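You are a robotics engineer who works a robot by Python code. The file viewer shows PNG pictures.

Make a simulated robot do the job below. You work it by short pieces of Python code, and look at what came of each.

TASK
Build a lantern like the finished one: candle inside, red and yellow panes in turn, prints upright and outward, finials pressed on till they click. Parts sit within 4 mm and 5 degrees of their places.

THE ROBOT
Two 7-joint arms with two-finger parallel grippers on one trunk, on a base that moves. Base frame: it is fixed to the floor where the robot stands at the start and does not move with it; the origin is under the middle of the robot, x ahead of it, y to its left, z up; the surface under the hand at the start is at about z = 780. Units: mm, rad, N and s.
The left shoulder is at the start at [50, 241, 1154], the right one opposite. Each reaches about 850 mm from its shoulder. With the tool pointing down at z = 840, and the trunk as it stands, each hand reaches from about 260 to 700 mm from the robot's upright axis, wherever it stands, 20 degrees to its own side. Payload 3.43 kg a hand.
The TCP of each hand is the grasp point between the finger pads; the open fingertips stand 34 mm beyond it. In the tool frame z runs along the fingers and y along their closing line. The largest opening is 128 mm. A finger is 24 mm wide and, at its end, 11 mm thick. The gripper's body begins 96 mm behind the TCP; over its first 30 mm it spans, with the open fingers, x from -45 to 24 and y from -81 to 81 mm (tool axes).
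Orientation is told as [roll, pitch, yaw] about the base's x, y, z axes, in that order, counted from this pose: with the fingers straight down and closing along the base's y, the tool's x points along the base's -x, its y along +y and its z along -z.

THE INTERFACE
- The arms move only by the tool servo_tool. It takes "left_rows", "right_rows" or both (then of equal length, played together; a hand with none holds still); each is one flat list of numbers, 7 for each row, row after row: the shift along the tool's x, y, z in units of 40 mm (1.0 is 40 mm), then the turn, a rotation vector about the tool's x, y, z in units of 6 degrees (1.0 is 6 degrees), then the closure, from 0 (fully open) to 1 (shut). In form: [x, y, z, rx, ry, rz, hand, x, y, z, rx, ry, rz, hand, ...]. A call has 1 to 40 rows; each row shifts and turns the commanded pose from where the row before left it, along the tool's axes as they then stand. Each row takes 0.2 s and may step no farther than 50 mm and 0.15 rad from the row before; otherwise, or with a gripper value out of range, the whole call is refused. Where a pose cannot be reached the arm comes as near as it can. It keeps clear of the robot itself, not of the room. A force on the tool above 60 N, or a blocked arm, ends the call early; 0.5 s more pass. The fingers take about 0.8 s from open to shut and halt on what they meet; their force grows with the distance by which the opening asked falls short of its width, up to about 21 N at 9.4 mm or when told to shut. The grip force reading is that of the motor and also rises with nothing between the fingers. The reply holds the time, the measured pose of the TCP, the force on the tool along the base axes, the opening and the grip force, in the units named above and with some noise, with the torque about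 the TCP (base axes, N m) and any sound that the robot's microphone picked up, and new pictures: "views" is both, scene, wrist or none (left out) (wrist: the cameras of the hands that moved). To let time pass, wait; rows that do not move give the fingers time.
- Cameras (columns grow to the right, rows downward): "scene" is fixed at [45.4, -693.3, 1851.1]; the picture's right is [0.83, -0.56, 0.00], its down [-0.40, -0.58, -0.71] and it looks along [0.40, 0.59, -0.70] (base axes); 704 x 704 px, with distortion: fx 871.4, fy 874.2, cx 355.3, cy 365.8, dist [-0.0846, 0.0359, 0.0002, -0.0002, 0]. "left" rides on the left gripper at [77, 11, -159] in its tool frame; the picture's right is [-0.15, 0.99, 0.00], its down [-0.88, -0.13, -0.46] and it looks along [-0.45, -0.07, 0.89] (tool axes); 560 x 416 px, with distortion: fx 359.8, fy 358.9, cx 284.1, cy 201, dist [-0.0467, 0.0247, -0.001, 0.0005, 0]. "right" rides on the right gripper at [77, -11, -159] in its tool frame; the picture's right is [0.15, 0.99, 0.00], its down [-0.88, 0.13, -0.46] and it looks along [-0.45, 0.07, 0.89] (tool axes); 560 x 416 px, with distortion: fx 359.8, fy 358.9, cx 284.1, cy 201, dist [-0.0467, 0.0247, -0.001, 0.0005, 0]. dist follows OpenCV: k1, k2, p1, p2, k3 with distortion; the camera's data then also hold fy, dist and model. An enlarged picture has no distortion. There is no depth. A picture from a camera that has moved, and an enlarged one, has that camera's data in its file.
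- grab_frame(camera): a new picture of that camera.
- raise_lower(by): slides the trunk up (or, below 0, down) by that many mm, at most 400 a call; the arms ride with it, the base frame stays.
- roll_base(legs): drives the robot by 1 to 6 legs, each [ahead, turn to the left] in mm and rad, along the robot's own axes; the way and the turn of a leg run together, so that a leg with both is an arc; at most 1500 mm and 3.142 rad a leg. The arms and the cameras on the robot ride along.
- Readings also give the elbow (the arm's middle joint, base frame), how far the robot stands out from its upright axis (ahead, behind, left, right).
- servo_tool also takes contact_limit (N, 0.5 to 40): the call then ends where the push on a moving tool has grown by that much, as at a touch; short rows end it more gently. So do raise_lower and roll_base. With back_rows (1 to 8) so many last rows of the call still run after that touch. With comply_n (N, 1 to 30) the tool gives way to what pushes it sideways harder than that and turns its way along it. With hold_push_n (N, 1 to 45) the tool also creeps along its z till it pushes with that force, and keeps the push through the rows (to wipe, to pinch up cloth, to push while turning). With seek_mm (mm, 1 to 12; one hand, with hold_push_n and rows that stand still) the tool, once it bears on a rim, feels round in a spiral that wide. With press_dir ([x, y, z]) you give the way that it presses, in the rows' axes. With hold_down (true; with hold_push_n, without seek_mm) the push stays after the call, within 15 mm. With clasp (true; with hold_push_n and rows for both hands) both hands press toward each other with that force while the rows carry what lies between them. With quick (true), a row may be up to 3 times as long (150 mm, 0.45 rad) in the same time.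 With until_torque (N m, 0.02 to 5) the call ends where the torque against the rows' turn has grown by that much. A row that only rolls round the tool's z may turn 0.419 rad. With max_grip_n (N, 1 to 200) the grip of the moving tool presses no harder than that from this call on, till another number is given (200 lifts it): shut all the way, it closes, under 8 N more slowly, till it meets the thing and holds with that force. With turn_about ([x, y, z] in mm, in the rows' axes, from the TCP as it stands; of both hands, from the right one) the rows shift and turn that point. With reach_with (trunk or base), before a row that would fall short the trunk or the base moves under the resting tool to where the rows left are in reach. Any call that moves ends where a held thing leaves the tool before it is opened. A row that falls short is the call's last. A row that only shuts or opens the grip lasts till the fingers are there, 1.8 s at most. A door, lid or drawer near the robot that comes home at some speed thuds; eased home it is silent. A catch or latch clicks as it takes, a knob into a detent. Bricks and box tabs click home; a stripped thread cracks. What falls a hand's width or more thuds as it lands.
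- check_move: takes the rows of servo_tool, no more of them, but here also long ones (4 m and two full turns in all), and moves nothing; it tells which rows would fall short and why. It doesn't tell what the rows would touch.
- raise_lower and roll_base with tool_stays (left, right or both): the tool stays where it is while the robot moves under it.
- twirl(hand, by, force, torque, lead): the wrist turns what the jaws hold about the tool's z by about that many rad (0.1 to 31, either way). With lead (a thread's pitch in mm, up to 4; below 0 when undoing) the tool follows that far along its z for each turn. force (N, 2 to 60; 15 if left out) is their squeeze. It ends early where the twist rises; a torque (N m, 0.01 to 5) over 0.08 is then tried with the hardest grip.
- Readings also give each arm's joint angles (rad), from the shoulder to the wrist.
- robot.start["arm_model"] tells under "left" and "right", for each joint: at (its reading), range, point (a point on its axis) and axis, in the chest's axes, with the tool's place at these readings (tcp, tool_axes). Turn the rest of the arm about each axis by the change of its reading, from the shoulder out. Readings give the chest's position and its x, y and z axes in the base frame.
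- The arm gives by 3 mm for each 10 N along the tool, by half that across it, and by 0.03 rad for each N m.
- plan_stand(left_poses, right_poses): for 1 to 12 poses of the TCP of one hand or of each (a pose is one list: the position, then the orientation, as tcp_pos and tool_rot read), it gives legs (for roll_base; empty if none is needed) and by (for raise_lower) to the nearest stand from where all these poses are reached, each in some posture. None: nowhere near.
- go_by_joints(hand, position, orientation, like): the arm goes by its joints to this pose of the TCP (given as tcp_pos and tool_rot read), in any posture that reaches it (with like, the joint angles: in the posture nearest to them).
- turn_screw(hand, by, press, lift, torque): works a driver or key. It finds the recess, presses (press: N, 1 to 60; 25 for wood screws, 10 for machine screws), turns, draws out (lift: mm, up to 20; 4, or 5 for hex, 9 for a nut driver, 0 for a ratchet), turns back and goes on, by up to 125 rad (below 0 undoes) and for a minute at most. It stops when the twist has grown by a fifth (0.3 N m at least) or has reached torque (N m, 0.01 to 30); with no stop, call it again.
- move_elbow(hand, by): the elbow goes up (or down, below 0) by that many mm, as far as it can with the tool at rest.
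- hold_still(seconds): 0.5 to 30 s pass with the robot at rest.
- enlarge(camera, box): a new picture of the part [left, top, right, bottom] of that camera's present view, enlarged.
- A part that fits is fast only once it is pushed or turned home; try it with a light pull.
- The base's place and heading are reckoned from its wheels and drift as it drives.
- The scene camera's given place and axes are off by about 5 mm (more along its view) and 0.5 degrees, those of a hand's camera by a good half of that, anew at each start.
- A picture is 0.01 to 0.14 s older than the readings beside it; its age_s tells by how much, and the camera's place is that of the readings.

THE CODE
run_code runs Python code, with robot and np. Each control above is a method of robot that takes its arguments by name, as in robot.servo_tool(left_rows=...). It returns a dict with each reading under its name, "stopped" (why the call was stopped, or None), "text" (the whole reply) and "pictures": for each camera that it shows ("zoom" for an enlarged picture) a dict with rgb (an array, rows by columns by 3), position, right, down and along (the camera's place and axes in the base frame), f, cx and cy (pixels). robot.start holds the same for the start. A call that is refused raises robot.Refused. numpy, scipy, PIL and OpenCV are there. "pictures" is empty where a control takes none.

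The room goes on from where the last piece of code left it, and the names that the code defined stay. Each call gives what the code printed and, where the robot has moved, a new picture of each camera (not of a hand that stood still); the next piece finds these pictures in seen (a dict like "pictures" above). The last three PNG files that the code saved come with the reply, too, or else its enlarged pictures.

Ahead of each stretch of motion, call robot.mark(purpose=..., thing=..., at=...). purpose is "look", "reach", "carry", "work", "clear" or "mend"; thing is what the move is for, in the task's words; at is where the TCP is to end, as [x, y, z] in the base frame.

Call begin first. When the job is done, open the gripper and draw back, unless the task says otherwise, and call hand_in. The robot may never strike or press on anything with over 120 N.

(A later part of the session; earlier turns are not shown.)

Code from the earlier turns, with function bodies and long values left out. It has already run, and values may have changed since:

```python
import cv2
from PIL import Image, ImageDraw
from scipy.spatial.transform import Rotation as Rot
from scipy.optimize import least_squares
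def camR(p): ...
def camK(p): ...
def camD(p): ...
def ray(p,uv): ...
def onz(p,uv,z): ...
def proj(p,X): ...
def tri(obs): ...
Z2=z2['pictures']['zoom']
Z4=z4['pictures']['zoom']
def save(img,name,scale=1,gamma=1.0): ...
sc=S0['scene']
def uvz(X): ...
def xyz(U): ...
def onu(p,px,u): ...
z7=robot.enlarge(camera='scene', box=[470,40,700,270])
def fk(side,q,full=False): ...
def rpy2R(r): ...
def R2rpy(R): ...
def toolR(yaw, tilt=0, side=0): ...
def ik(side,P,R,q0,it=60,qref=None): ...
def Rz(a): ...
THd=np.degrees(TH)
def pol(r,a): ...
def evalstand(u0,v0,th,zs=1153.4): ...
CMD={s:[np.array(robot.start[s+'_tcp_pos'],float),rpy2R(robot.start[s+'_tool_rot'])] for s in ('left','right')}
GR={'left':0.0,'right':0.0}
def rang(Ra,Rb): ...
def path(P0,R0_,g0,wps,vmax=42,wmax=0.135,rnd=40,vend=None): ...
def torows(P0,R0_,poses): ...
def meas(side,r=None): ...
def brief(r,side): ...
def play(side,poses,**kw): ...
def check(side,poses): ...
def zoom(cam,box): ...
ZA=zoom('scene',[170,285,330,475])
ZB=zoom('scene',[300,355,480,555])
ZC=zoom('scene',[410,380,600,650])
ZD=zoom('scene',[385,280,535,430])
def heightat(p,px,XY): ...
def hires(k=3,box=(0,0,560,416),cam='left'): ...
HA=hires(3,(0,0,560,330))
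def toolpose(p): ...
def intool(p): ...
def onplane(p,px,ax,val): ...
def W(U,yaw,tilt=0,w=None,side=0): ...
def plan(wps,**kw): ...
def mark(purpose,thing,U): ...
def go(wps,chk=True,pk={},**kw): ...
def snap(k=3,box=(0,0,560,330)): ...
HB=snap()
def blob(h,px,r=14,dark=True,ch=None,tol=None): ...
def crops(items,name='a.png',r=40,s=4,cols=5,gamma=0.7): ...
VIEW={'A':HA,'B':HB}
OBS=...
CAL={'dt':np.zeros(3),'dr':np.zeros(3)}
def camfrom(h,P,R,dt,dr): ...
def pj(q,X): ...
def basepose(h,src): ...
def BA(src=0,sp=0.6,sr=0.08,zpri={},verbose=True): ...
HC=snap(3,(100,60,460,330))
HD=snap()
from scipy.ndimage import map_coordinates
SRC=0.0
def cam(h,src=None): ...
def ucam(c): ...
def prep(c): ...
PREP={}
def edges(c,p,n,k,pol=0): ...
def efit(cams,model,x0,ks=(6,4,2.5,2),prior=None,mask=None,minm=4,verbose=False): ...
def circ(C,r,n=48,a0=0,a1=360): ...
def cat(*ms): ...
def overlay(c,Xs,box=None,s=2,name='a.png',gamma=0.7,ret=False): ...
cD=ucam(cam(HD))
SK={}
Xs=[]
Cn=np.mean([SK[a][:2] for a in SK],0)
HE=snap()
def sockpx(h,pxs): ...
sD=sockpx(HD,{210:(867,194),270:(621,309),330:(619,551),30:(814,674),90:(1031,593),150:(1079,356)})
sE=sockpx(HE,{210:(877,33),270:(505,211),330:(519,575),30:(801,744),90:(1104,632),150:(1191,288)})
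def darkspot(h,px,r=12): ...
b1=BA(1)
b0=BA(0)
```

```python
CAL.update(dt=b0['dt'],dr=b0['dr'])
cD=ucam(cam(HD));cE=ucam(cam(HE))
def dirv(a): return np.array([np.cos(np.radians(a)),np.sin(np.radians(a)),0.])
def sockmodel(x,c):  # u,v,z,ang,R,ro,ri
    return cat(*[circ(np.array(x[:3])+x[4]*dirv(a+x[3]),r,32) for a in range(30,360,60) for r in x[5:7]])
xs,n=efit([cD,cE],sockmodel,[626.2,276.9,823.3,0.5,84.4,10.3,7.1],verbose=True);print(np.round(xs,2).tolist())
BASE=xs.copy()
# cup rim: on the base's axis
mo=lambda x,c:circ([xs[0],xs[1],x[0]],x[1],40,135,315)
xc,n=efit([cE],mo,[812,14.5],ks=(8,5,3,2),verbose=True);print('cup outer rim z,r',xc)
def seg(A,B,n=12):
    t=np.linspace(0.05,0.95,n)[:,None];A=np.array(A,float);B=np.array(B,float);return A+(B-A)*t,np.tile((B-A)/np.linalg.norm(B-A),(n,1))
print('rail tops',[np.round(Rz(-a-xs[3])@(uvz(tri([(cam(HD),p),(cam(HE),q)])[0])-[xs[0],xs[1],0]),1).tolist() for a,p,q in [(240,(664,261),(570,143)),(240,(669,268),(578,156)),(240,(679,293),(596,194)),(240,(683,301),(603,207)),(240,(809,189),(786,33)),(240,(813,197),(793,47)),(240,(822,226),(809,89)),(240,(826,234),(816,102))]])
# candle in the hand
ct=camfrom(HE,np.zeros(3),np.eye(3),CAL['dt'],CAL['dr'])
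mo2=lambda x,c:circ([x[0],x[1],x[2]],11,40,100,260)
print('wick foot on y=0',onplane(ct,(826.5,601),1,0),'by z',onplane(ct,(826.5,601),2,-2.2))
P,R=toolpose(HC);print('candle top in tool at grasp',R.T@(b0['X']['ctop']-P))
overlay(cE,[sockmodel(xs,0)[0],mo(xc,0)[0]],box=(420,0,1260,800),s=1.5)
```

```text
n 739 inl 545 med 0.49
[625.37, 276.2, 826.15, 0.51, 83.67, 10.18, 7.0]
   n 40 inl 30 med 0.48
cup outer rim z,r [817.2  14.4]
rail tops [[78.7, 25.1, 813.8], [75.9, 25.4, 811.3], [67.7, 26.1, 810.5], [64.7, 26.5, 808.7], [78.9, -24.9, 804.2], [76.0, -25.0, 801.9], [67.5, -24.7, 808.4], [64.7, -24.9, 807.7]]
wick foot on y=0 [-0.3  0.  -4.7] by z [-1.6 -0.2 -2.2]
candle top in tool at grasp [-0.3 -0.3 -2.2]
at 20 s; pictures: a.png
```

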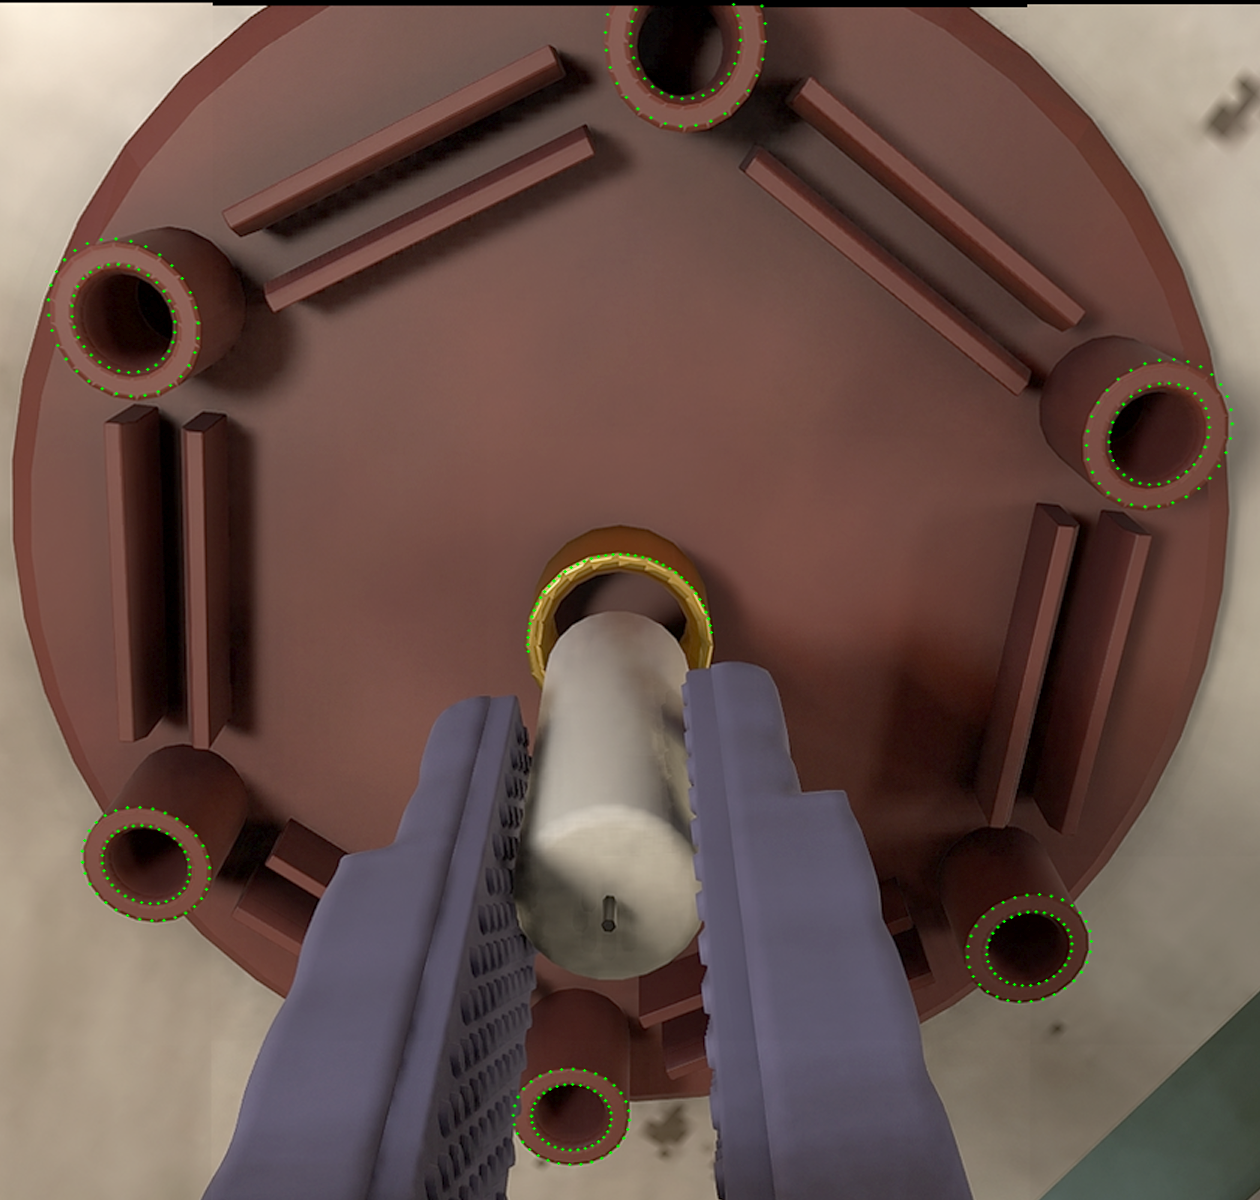

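```python
def cu(): return uvz(CMD['left'][0])
def line(steps,shift=(0,0),g=None,R=None,n_shift=2):
    """rows straight down (steps in mm, >0 down), with a small sideways shift in the first rows"""
    U=cu();out=[];z=U[2];R=CMD['left'][1] if R is None else R
    for i,s in enumerate(steps):
        z-=s;f=min(1,(i+1)/n_shift);out.append((xyz([U[0]+shift[0]*f,U[1]+shift[1]*f,z]),R,GR['left'] if g is None else g))
    return out
def now():
    p=robot.grab_frame(camera='left')['pictures']['left'];P,R=toolpose(p);return uvz(P),R
mark('carry','candle',[626.8,278.3,868])
r=play('left',line([3,4,4,4,4,3,2,2,2,2,2,2,2],(-0.7,-0.2)),contact_limit=4)
print(now()[0])
HF=snap(3,(180,60,380,260));save(HF['rgb'],'a.png',1.5,0.7)
```

```text
t=23.5 stop: stopped in row 13 (left hand): the force on the tool changed by as much as was asked; the commanded pose now lies on the row's line, as far along as the tool got | uvz [625.4 278.7 864.9] err [0. 0. 0.] rot err deg [0.0, 0.0, 0.0] | F [-1.0, -1.1, 1.0] w 20.5 gf 20.8 | q [1.36, 1.98, -1.62, 1.57, -1.49, 1.33, -2.14] elbow [ 337.   323.3 1171.3] chest [94.3, -113.6, 1149.3]
    ["left joints allow a turn about the tool's z of: [0.873, -5.061]", "stopped in row 13 (left hand): the force on the tool changed by as much as was asked; the commanded pose now lies on the row's line, as far along as the tool got"]
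[626.2 277.4 864.7]
tool by camera [626.2 277.4 864.7]  minus reading [ 0.8 -1.3 -0.2] [0.03, 0.11, 0.02]  minus cmd [ 0.8 -1.3 -0.2]
at 23 s; pictures: scene, left, a.png
```

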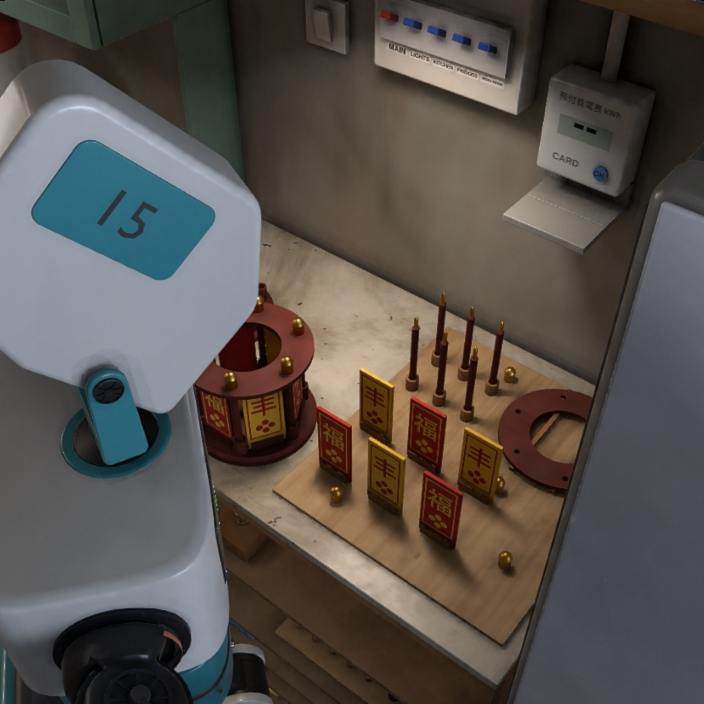

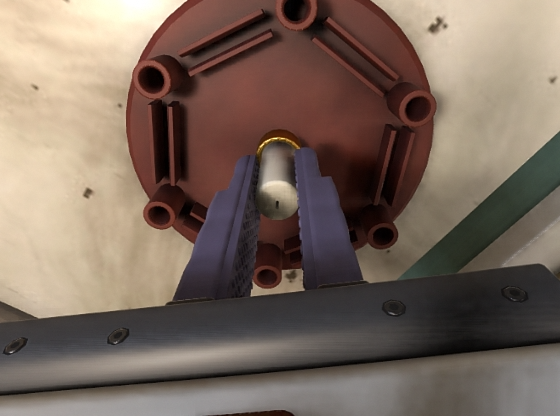

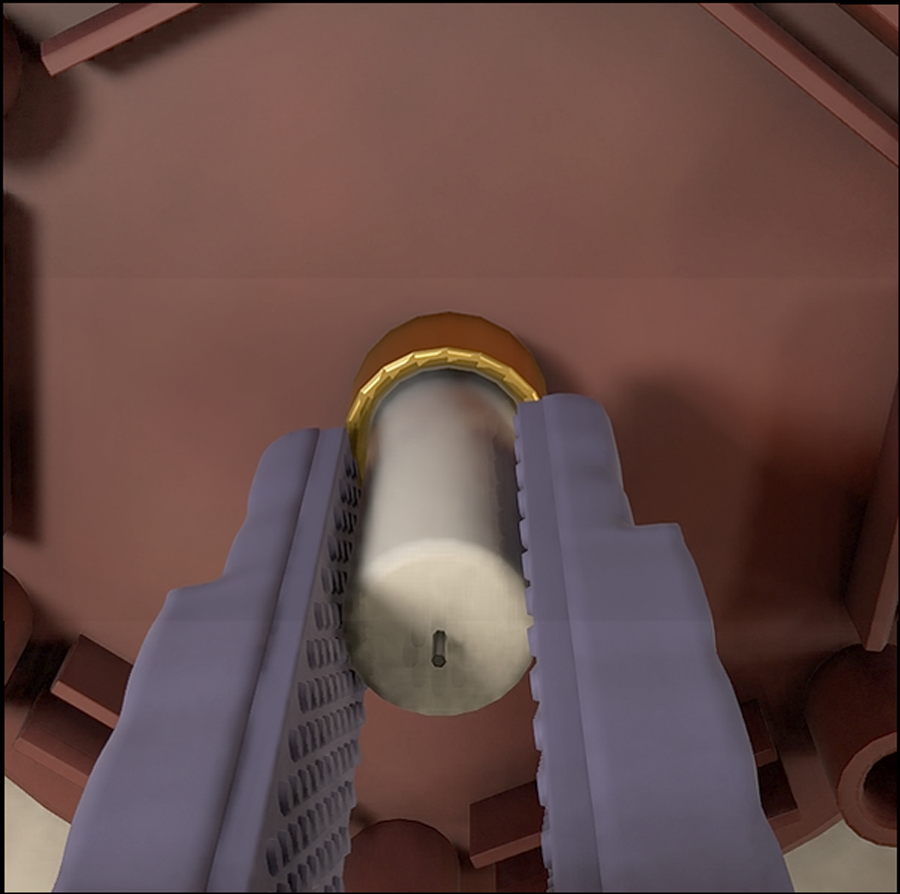

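```python
HF=snap(3,(90,0,470,310))
cF=ucam(cam(HF))
sF=sockpx(HF,{a:pj(cF,np.array([626.2,276.9,823.3])+84.4*dirv(a+0.5)) for a in (270,330,30,90,150)})
VIEW['F']=HF
for a in sF: OBS['s%d'%a]['F']=sF[a]
b0=BA(0,sp=0.4,sr=0.05,verbose=False);CAL.update(dt=b0['dt'],dr=b0['dr'])
S=uvz(np.array([b0['X']['s%d'%a] for a in sD]));print(S.mean(0),np.linalg.norm(S-S.mean(0),axis=1).mean(),[uvz(b0['X'][k])[2].round(1) for k in ('t1','t2','t3','t4','t5','t6')])
# scene camera registration
SO=[]
for k,px in [('y1',(466,669)),('y2',(436,634)),('y3',(488,669)),('y4',(463,631)),('r1',(729,836)),('r2',(700,800)),('r3',(755,837)),('r4',(731,799))]:
    SO.append((k,ZB,blob(ZB,np.array(px)/1.4,6)[0]))
SO+= [('wick',ZC,np.array([410,665])/1.4),('bcR',ZC,np.array([487,964])/1.4)]
for a,px in {210:(82,291),150:(157,129),90:(396,74),30:(574,173)}.items():
    c=ucam(Z4);C=onz(c,px,823);mo=lambda x,c:cat(circ([x[0],x[1],823],x[2]),circ([x[0],x[1],823],x[3]))
    x,n=efit([c],mo,[C[0],C[1],10.3,7.1],ks=(3,2,2));SO.append(('s%d'%a,Z4,pj(c,[x[0],x[1],823])));print(a,x)
def scam(h,x):
    q={k:h[k] for k in ('f','cx','cy','rgb')};q['position']=np.array(h['position'])+x[:3];q['right'],q['down'],q['along']=camR(h)@Rot.from_rotvec(np.radians(x[3:6])).as_matrix().T;return q
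s=least_squares(lambda x:np.concatenate([(pj(scam(h,x),b0['X'][k])-px)/h['f']*1400/0.5 for k,h,px in SO]+[x[:3]/10,x[3:]/1]),np.zeros(6),loss='soft_l1');SCX=s.x
print(np.round(SCX,2).tolist());print([(k,np.round((pj(scam(h,SCX),b0['X'][k])-px)/h['f']*1400,1).tolist()) for k,h,px in SO])
def scn(h): return ucam(scam(h,SCX))
c2=scn(Z2)
print('holder rims',onz(c2,[(103,313),(188,361),(277,407),(183,233),(268,280),(357,326)],808))
print('tips',onz(c2,[(115,122),(207,169),(303,218),(202,46),(292,90),(388,136)],940))
print('ring holes',onz(c2,[(584,374),(438,418),(436,546),(591,633)],800))
c7=scn(z7['pictures']['zoom']);cs=ucam(scam(dict(sc),SCX));cs['dist']=sc['dist'];cs['fy']=sc['fy']
print('table back',onz(cs,[(260,220),(594,385)],780))
cd=ucam(cam(HD));print('wall foot',onz(cd,[(5,640),(500,892)],780))
for uw in (895,905,915):
    o=c7['position'];d=ray(c7,(238,420))[0];s1=o+d*(uw-o[0])/d[0];print(uw,s1,onz(c7,[(99,540),(341,637)],s1[2]))
```

```text
tool by camera [626.2 277.4 864.7]  minus reading [ 0.8 -1.3 -0.2] [0.03, 0.11, 0.02]  minus cmd [ 0.8 -1.3 -0.2]
src 0 cost 11.8 dt [0.49, 3.35, 1.41] dr [0.07, -0.13, -0.14] sd [0.53, 0.54, 0.88, 0.14, 0.14, 0.12] finger [11.45, 33.59]
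[627.1 277.8 821.3] 85.25687966010976 [np.float64(778.1), np.float64(777.8), np.float64(778.1), np.float64(778.6), np.float64(777.9), np.float64(782.1)]
210 [559.1 340.1  10.6   7.2]
150 [633.1 384.3  10.5   7.3]
90 [708.1 342.4  10.6   7.3]
30 [709.2 256.3  10.6   7.3]
[-8.67, -34.36, -69.23, 0.53, -3.21, 3.35]
[('y1', [1.7, -4.8]), ('y2', [2.4, -5.8]), ('y3', [1.9, -4.7]), ('y4', [2.6, -5.6]), ('r1', [-0.5, 0.8]), ('r2', [0.0, -0.4]), ('r3', [-0.4, 0.9]), ('r4', [0.2, -0.2]), ('wick', [-4.0, 2.4]), ('bcR', [-13.8, 11.1]), ('s210', [73.0, 13.9]), ('s150', [-0.0, 26.9]), ('s90', [-45.3, 0.1]), ('s30', [-25.4, -39.3])]
holder rims [[ 691.9  -98.2  808. ]
 [ 695.4 -151.9  808. ]
 [ 701.3 -204.5  808. ]
 [ 771.   -88.   808. ]
 [ 773.8 -143.3  808. ]
 [ 778.6 -197.8  808. ]]
tips [[ 683.8  -97.7  940. ]
 [ 688.1 -151.3  940. ]
 [ 692.4 -205.2  940. ]
 [ 761.9  -89.6  940. ]
 [ 766.1 -143.1  940. ]
 [ 771.  -197.8  940. ]]
ring holes [[ 841.2 -298.5  800. ]
 [ 760.4 -263.1  800. ]
 [ 687.4 -312.8  800. ]
 [ 693.7 -396.6  800. ]]
table back [[ 858.9  453.5  780. ]
 [ 925.3 -311.9  780. ]]
wall foot [[908.   55.4 780. ]
 [907.2 285.  780. ]]
895 [ 895.  -160.9 1131.2] [[ 751.6 -177.4 1131.2]
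 [ 765.6 -300.8 1131.2]]
905 [ 905.  -155.8 1125.1] [[ 760.2 -172.4 1125.1]
 [ 774.4 -296.9 1125.1]]
915 [ 915.  -150.6 1119. ] [[ 768.9 -167.4 1119. ]
 [ 783.2 -293.1 1119. ]]
at 23 s; pictures: 107_zoom.png, 108_zoom.png, 109_zoom.png
```

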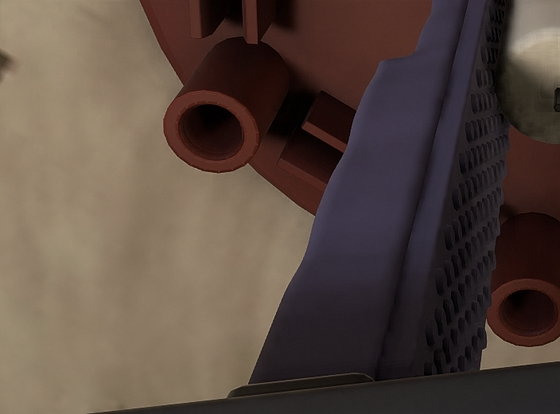

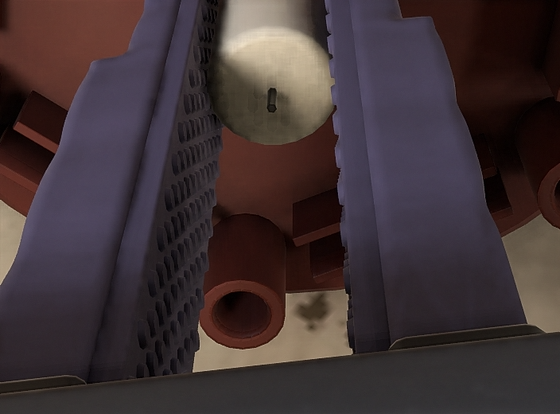

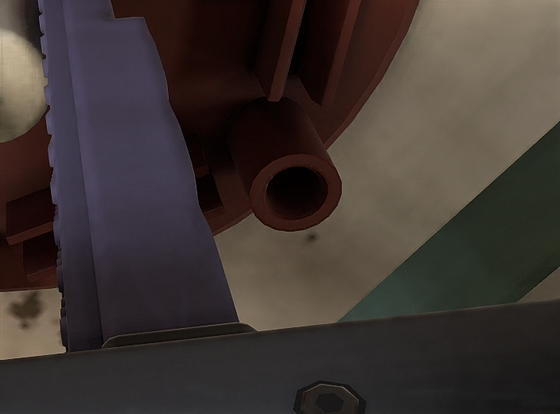

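```python
ren={'s210':'s150','s150':'s90','s90':'s30','s30':'s330'}
SO=[(ren.get(k,k),h,px) for k,h,px in SO]
def regscene(b):
    s=least_squares(lambda x:np.concatenate([(pj(scam(h,x),b['X'][k])-px)/h['f']*1400/0.5 for k,h,px in SO]+[x[:3]/10,x[3:]/1]),np.zeros(6),loss='soft_l1')
    print(np.round(s.x,2).tolist());print([(k,np.round((pj(scam(h,s.x),b['X'][k])-px)/h['f']*1400,1).tolist()) for k,h,px in SO]);return s.x
SCX=regscene(b0)
c2=scn(Z2)
print('holder rims',onz(c2,[(103,313),(188,361),(277,407),(183,233),(268,280),(357,326)],808))
print('tips',onz(c2,[(115,122),(207,169),(303,218),(202,46),(292,90),(388,136)],940))
print('ring holes',onz(c2,[(584,374),(438,418),(436,546),(591,633)],800))
c4=scn(Z4);Sx=np.array([onz(c4,px,821.5) for k,h,px in SO if k[0]=='s']);print(Sx,np.linalg.norm(np.diff(Sx,axis=0),axis=1).round(2).tolist(),np.linalg.norm(Sx[0]-Sx[3])/2)
c7=scn(z7['pictures']['zoom']);cs=scn(dict(sc));cs['dist']=sc['dist'];cs['fy']=sc['fy']
print('table back',onz(cs,[(260,220),(594,385)],780))
for uw in (895,907,915):
    o=c7['position'];d=ray(c7,(238,420))[0];s1=o+d*(uw-o[0])/d[0];print(uw,s1,onz(c7,[(99,540),(341,637)],s1[2]))
cA=scn(ZA);print('model finial tops',onz(cA,np.array([(178,327),(258,133),(533,65),(746,182),(686,383),(394,460)])/1.4,972))
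save(Z4['rgb'][:10,:10],'a.png')
```

```text
[6.9, -4.02, -7.4, -0.15, 0.4, -0.25]
[('y1', [0.3, -0.0]), ('y2', [0.2, 0.0]), ('y3', [0.2, -0.0]), ('y4', [0.2, 0.2]), ('r1', [0.2, -0.2]), ('r2', [0.1, -0.2]), ('r3', [0.1, -0.2]), ('r4', [0.0, -0.2]), ('wick', [-0.7, 0.2]), ('bcR', [-1.8, 0.2]), ('s150', [-0.3, -0.1]), ('s90', [-0.4, 0.0]), ('s30', [-0.1, -0.0]), ('s330', [0.3, 0.2])]
holder rims [[ 697.7 -114.3  808. ]
 [ 697.4 -169.   808. ]
 [ 699.5 -222.6  808. ]
 [ 773.5 -111.9  808. ]
 [ 772.4 -167.8  808. ]
 [ 773.3 -223.   808. ]]
tips [[ 699.7 -113.3  940. ]
 [ 700.1 -168.   940. ]
 [ 700.5 -223.1  940. ]
 [ 773.9 -113.3  940. ]
 [ 774.2 -167.6  940. ]
 [ 775.1 -223.1  940. ]]
ring holes [[ 824.9 -329.4  800. ]
 [ 751.2 -287.   800. ]
 [ 678.4 -330.7  800. ]
 [ 678.9 -415.9  800. ]]
[[553.4 319.2 821.5]
 [626.3 362.  821.5]
 [699.8 319.7 821.5]
 [700.5 234.7 821.5]] [84.52, 84.83, 84.99] 84.84265273792099
table back [[ 890.7  422.9  780. ]
 [ 901.3 -349.6  780. ]]
895 [ 895.  -204.2 1137. ] [[ 764.4 -205.5 1137. ]
 [ 768.8 -330.3 1137. ]]
907 [ 907.  -198.7 1128.9] [[ 774.9 -200.  1128.9]
 [ 779.3 -326.2 1128.9]]
915 [ 915.  -195.  1123.4] [[ 781.9 -196.3 1123.4]
 [ 786.4 -323.5 1123.4]]
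model finial tops [[409.1  83.8 972. ]
 [480.7 126.2 972. ]
 [553.5  84.7 972. ]
 [554.4   0.6 972. ]
 [482.  -42.1 972. ]
 [410.   -0.5 972. ]]
at 23 s; pictures: a.png
```

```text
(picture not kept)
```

```python
def tz(yaw,tilt): return (toolR(yaw,tilt))[:,2]
def GP(X,yaw,tilt,d): return np.array(X,float)-d*tz(yaw,tilt)
POST={1:(699.5,-113.5),2:(699.5,-168.3),3:(700,-223),4:(774,-113),5:(774,-168),6:(774.5,-223)}
def release(w,n=2):
    return [(CMD['left'][0].copy(),CMD['left'][1].copy(),1-w/128)]*n
def sync():
    P,R=meas('left');CMD['left']=[P,R]
g1=GP([*POST[1],902],10,12,15)
mark('clear','candle',cu()+[0,0,70])
U=cu();r=play('left',release(38,1))
mark('reach','post',g1+[0,0,75])
r=go([W(U+[0,0,85],45,0,38),W([675,60,1000],25,8,34),W(g1+[0,0,75],10,12,30)],pk=dict(rnd=[40,80]))
HG=snap();save(HG['rgb'],'a.png',1,0.7)
```

```text
t=24.4 stop: None | uvz [625.3 278.7 864.9] err [-0.1  0.   0. ] rot err deg [0.0, 0.0, 0.0] | F [-0.7, -1.7, -0.1] w 37.6 gf 0.0 | q [1.36, 1.98, -1.62, 1.57, -1.49, 1.33, -2.14] elbow [ 332.9  324.6 1172.1] chest [94.3, -113.5, 1149.3]
    ["left joints allow a turn about the tool's z of: [0.873, -5.061]"]
t=28.1 stop: None | uvz [ 697.6 -114.5  992.7] err [ 1.2 -0.4  1. ] rot err deg [-0.06, 0.02, -0.13] | F [1.1, -0.1, 0.9] w 30.5 gf 0.2 | q [1.47, 1.08, -1.19, 1.67, -1.8, 1.82, -1.8] elbow [ 532.9  139.4 1136.3] chest [95.2, -113.4, 1146.7]
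    ["left joints allow a turn about the tool's z of: [1.222, -4.887]"]
tool by camera [ 698.4 -115.2  992.7]  minus reading [ 0.7 -0.7  0. ] [0.03, -0.02, -0.07]  minus cmd [ 1.9 -1.2  1. ]
at 28 s; pictures: scene, left, a.png
```

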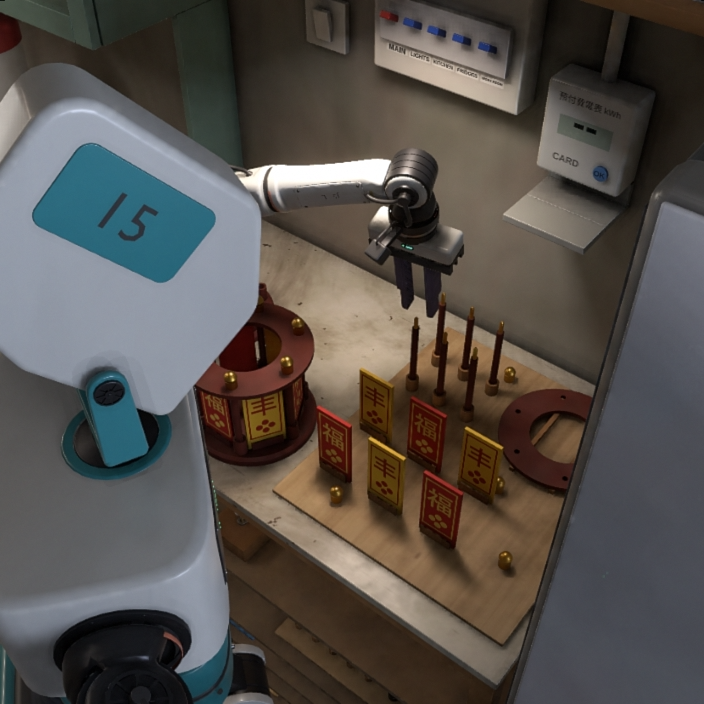

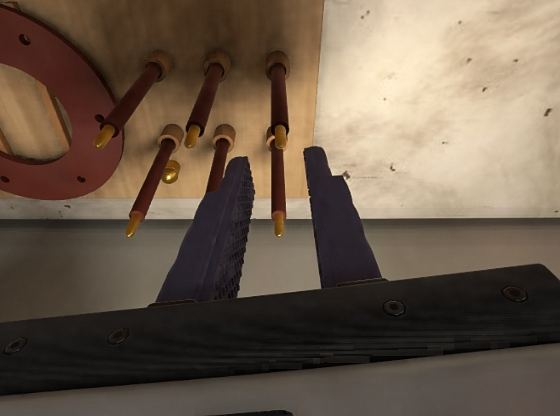

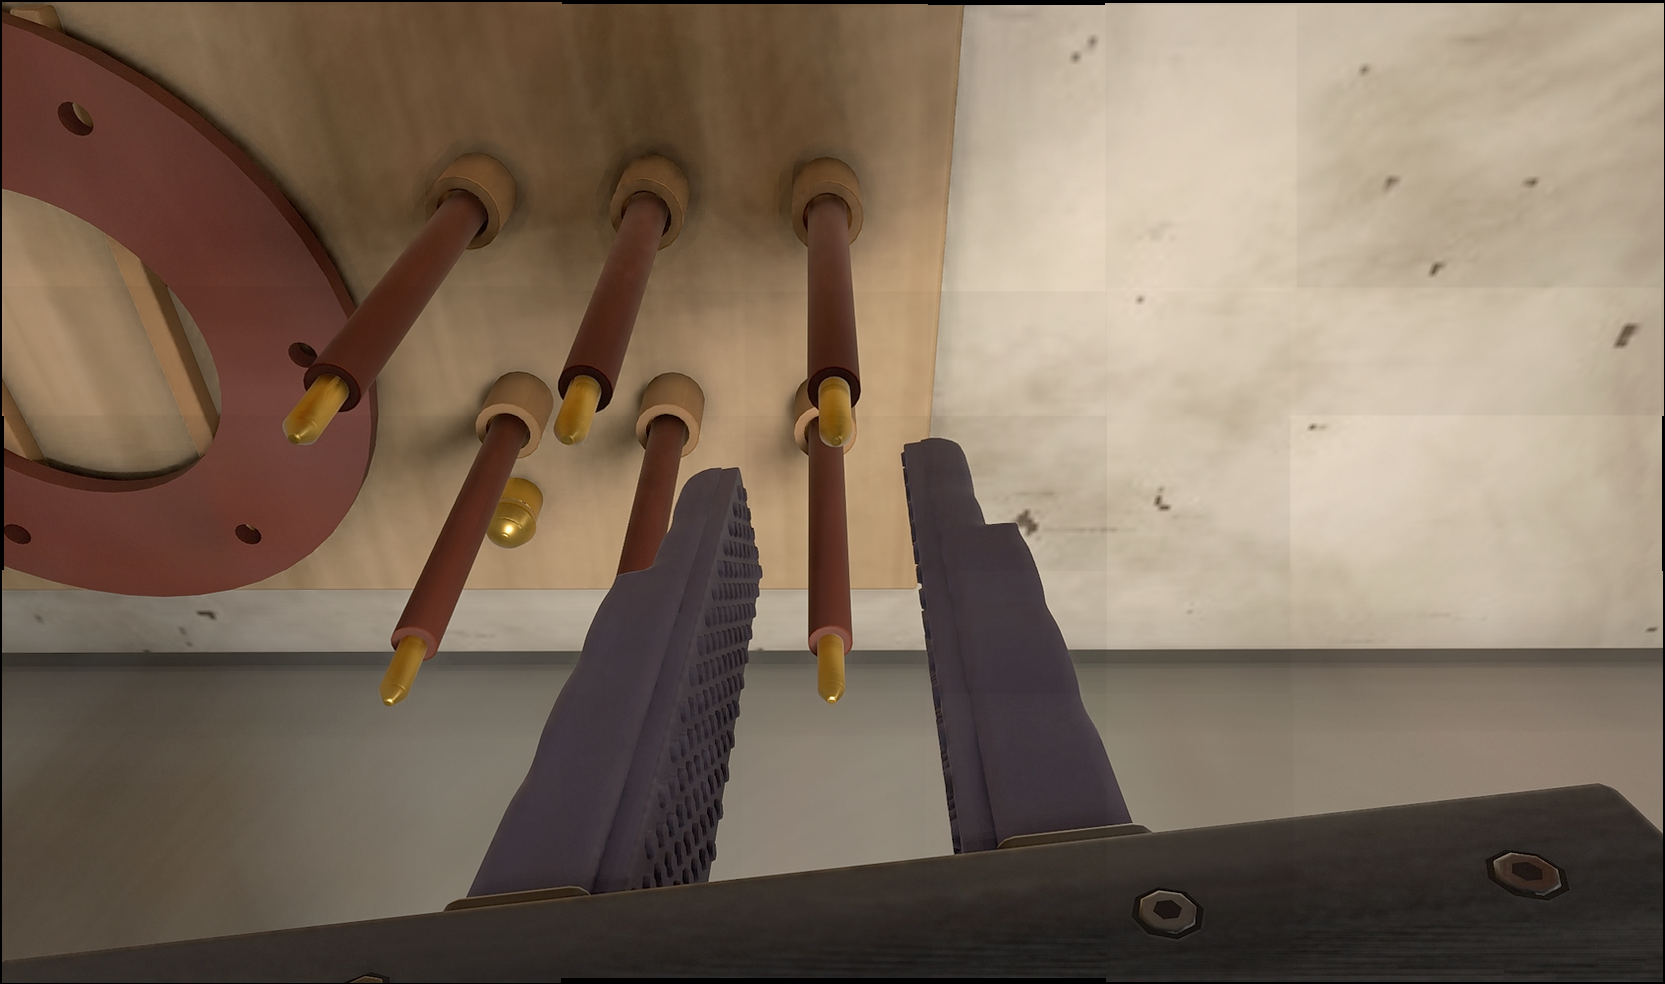

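```python
def sil(c,A,B,r,n=14):
    X,T=seg(A,B,n);nn=np.cross(T,X-c['position']);nn/=np.linalg.norm(nn,axis=1,keepdims=True)
    return np.r_[X+r*nn,X-r*nn],np.r_[T,T]
def circ3(C,ax,r,n=24,a0=0,a1=360,ref=None):
    ax=np.array(ax,float);ax/=np.linalg.norm(ax);ref=np.array([1.,0,0]) if ref is None else np.array(ref,float)
    e1=ref-ax*(ref@ax);e1/=np.linalg.norm(e1);e2=np.cross(ax,e1);a=np.radians(np.linspace(a0,a1,n,endpoint=False))[:,None]
    return np.array(C)+r*(np.cos(a)*e1+np.sin(a)*e2),-np.sin(a)*e1+np.cos(a)*e2
cG=ucam(cam(HG));cZD=scn(ZD)
def postm(x,c,z0=815):  # u,v at z=900, slopes, z shoulder, r, r pin
    ax=np.array([x[2],x[3],1.]);at=lambda z:np.array([x[0],x[1],900])+ax*(z-900)
    return cat(sil(c,at(z0),at(x[4]-2),x[5]),circ3(at(x[4]),ax,x[5]),sil(c,at(x[4]+6),at(x[4]+15),x[6],5))
Xs=[];Ys=[]
for k,(px,q) in {1:((837,442),(115,122)),2:((571,440),(207,169)),3:((296,440),(303,218)),4:((832,700),(202,46)),6:((389,702),(388,136))}.items():
    print(k,'tip',tri([(cG,px),(c2,q)]))
    x,n=efit([cG,cZD],postm,[*POST[k],0,0,917,6,3.5],ks=(8,5,3,2,2));print('   ',np.round(x,3).tolist(),n);Xs.append(postm(x,cG)[0]);Ys.append(postm(x,cZD)[0])
print('ring holes',[tri([(cG,p),(c2,q)]) for p,q in [((75,118),(436,546)),((302,354),(438,418)),((248,534),(584,374))]])
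print('far finial',tri([(cG,(509,536)),(c2,(413,282))]))
overlay(cG,Xs,s=1.8);overlay(cZD,Ys,s=1.6,name='b.png')
```

```text
1 tip (array([ 702.4, -112. ,  937.7]), [0.5, 0.5])
    [700.841, -112.522, 0.01, -0.0, 917.792, 5.95, 3.52] 107
2 tip (array([ 701.7, -167.5,  939. ]), [0.6, 0.6])
    [700.796, -167.765, 0.001, -0.003, 918.292, 5.931, 3.49] 95
3 tip (array([ 701.5, -223.1,  940. ]), [0.8, 0.8])
    [701.232, -222.893, 0.002, -0.004, 918.332, 5.9, 3.389] 97
4 tip (array([ 777.3, -111.7,  938.2]), [1.2, 1.2])
    [775.634, -111.917, 0.007, -0.0, 917.369, 5.917, 3.424] 97
6 tip (array([ 776.6, -222.7,  939.9]), [1.0, 1.0])
    [776.235, -222.242, 0.002, -0.003, 917.727, 5.9, 3.347] 100
ring holes [(array([ 678.4, -331. ,  800.5]), [0.3, 0.3]), (array([ 751.3, -287.5,  801. ]), [0.8, 0.8]), (array([ 825.7, -329.6,  800.7]), [1.1, 1.1])]
far finial (array([ 819.7, -228.8,  809.2]), [1.0, 1.0])
at 28 s; pictures: a.png, b.png
```

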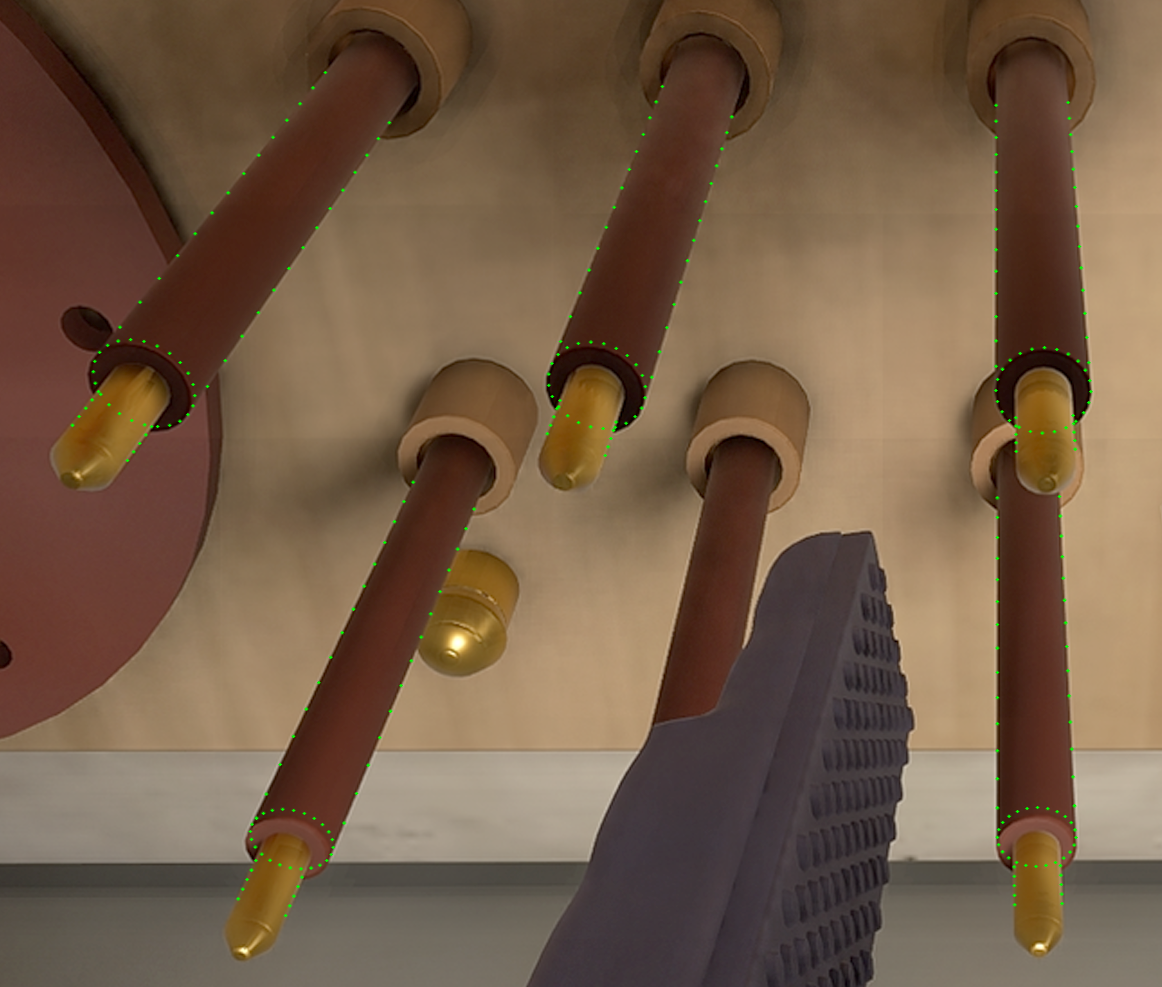

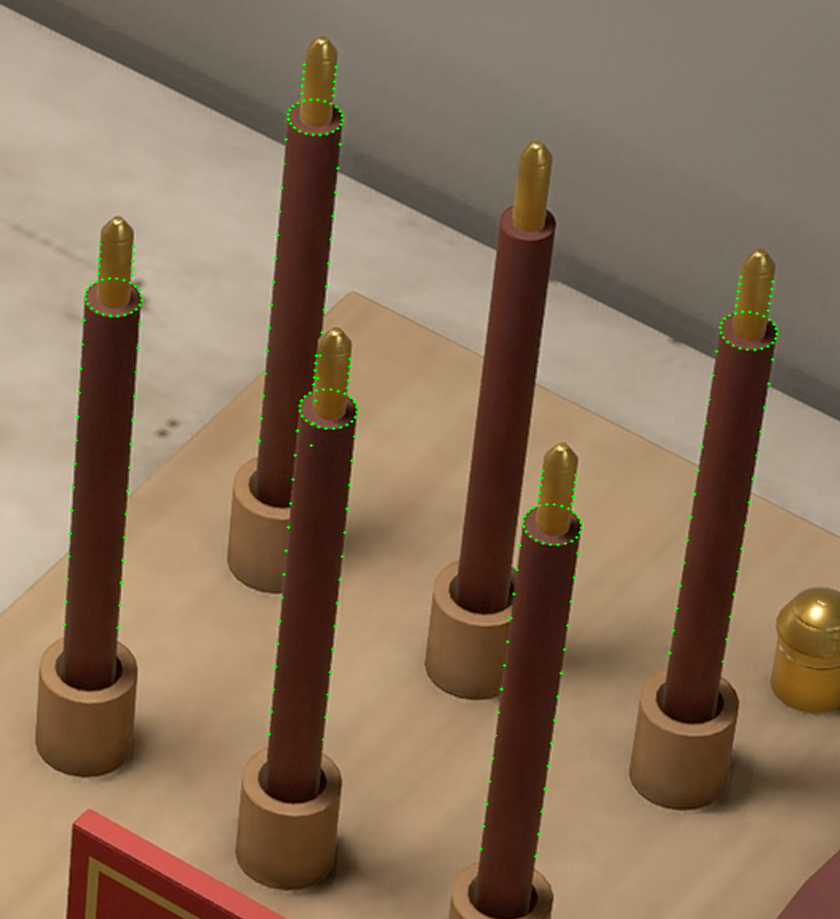

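```python
POST={1:(700.7,-112.6),2:(700.8,-167.7),3:(701,-222.8),4:(775.6,-112.2),5:(775.8,-167.3),6:(776,-222.4)}
OFF=np.zeros(3)
def updoff():
    global OFF
    U,R=now();OFF=U-cu();return U,R
def grasp(U,yaw,tilt,w0,vmax=30,g=1.0,**kw):
    pp=plan([W(np.array(U)-OFF,yaw,tilt,w0)],vmax=vmax);pp+=[(pp[-1][0],pp[-1][1],g)]
    return play('left',pp,**kw)
updoff();g1=GP([*POST[1],902],10,12,15)
mark('reach','post',g1)
r=grasp(g1,10,12,26)
HH=snap(3,(190,20,375,300));print('target',g1)
ch=ucam(cam(HH));x,n=efit([ch],lambda x,c:postm([x[0],x[1],0,x[2],918,6,3.5],c,812),[*POST[1],0],ks=(8,5,3,2));print(np.round(x,3).tolist(),n)
overlay(ch,[postm([x[0],x[1],0,x[2],918,6,3.5],ch,812)[0]],box=(0,0,HH['rgb'].shape[1],HH['rgb'].shape[0]),s=1.5)
```

```text
t=30.0 stop: None | uvz [ 696.6 -111.2  915.1] err [ 0.9  0.8 -0.5] rot err deg [0.01, -0.03, -0.11] | F [0.4, 0.7, 0.6] w 10.8 gf 20.6 | q [1.31, 1.12, -1.25, 1.72, -1.88, 1.63, -1.77] elbow [ 524.9  154.8 1118.4] chest [95.2, -113.0, 1153.1]
    ["left joints allow a turn about the tool's z of: [1.222, -4.887]"]
tool by camera [ 696.9 -112.1  915.3]  minus reading [ 0.3 -0.9  0.2] [0.02, 0.03, 0.0]  minus cmd [ 1.2 -0.1 -0.3]
target [ 697.6 -113.1  916.7]
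[701.921, -111.803, -0.001] 38
at 30 s; pictures: scene, left, a.png
```

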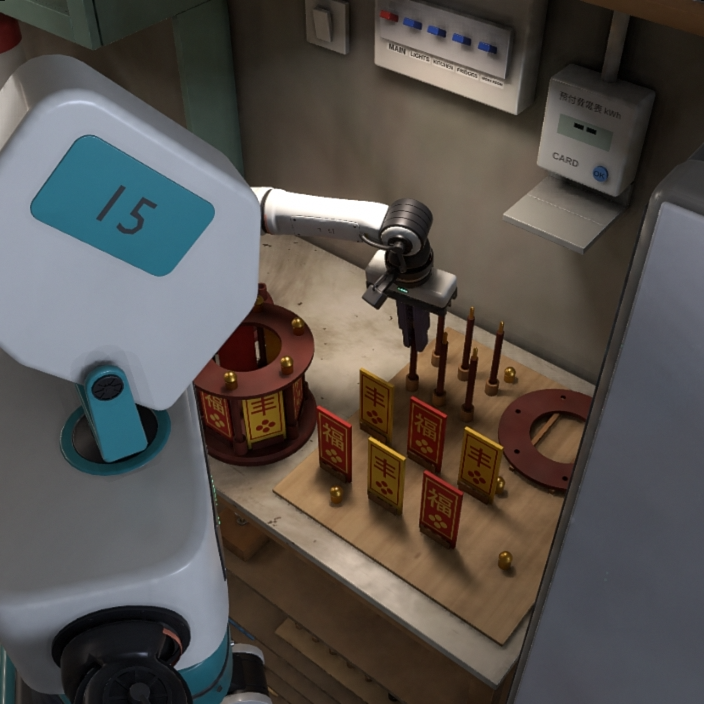

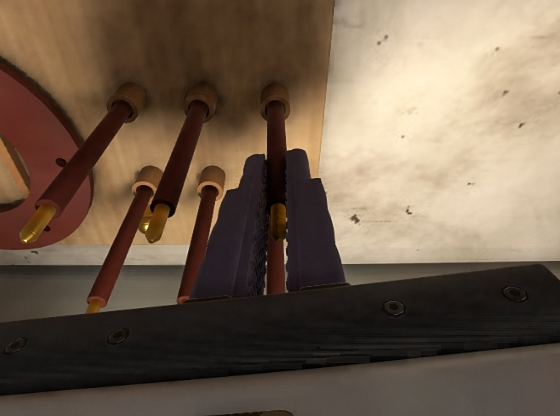

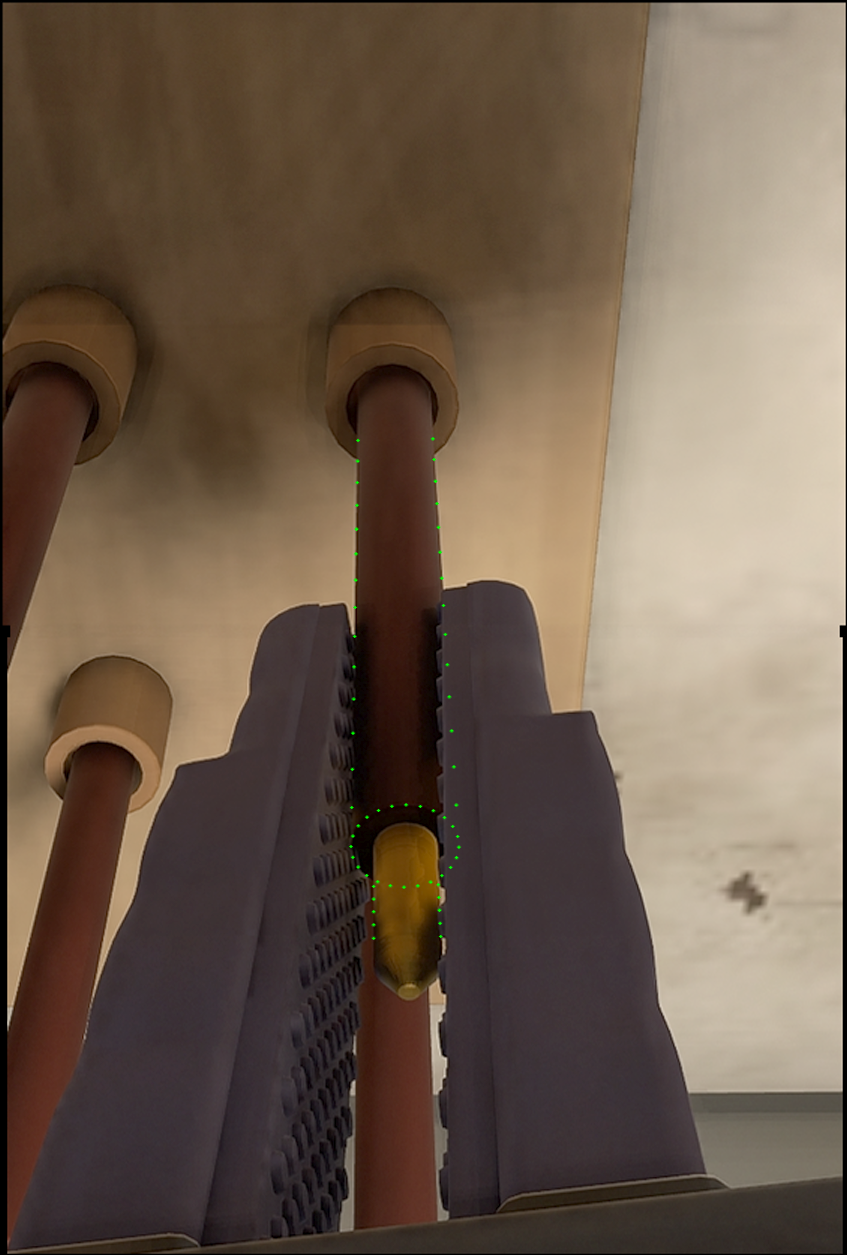

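```python
BC=np.array([626.9,277.6,821.8]);BANG=0.5;BR=85
def SOCK(a): return BC+BR*dirv(a+BANG)
ZB0=784.0   # board top
def UR(R): return Rz(-THd)@R
def inhand_post(h,k):
    P,R=toolpose(h);P=uvz(P);R=UR(R)
    return R.T@(np.array([*POST[k],ZB0])-P),R.T@np.array([0,0,1.])
foot,pax=inhand_post(HH,1);print('foot in tool',foot,np.round(pax,3).tolist())
def carry_post(a,yaw,tilt,foot,via=None,h=7):
    Rt=toolR(yaw,tilt);T=SOCK(a)+[0,0,h]-Rt@foot;U=cu();y0=np.degrees(R2rpy(CMD['left'][1])[2])-THd
    mark('carry','post',T)
    wps=[(xyz(U+[0,0,72]),CMD['left'][1],1.0)]+[W(v,(yaw+y0)/2,tilt) for v in (via or [])]+[W(T+[0,0,32],yaw,tilt),W(T,yaw,tilt)]
    return go(wps,pk=dict(rnd=[34]+[60]*len(via or [])+[25]))
r=carry_post(30,40,12,foot)
HI=snap(3,(90,0,470,310));save(HI['rgb'],'a.png',1.3,0.7)
```

```text
foot in tool [ 23.7  -1.3 129.2] [-0.208, 0.001, -0.978]
t=33.7 stop: None | uvz [697.4 319.2 959.9] err [ 0.9 -0.2 -0.2] rot err deg [-0.06, -0.02, -0.05] | F [-0.3, 0.1, -0.5] w 10.8 gf 21.1 | q [1.33, 1.9, -1.31, 1.4, -1.66, 1.48, -2.29] elbow [ 361.8  312.3 1174. ] chest [94.6, -115.0, 1150.9]
    ["left joints allow a turn about the tool's z of: [0.698, -5.236]"]
tool by camera [698.3 318.8 958.6]  minus reading [ 0.9 -0.4 -1.3] [-0.01, 0.04, 0.14]  minus cmd [ 1.8 -0.5 -1.5]
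at 34 s; pictures: scene, left, a.png
```

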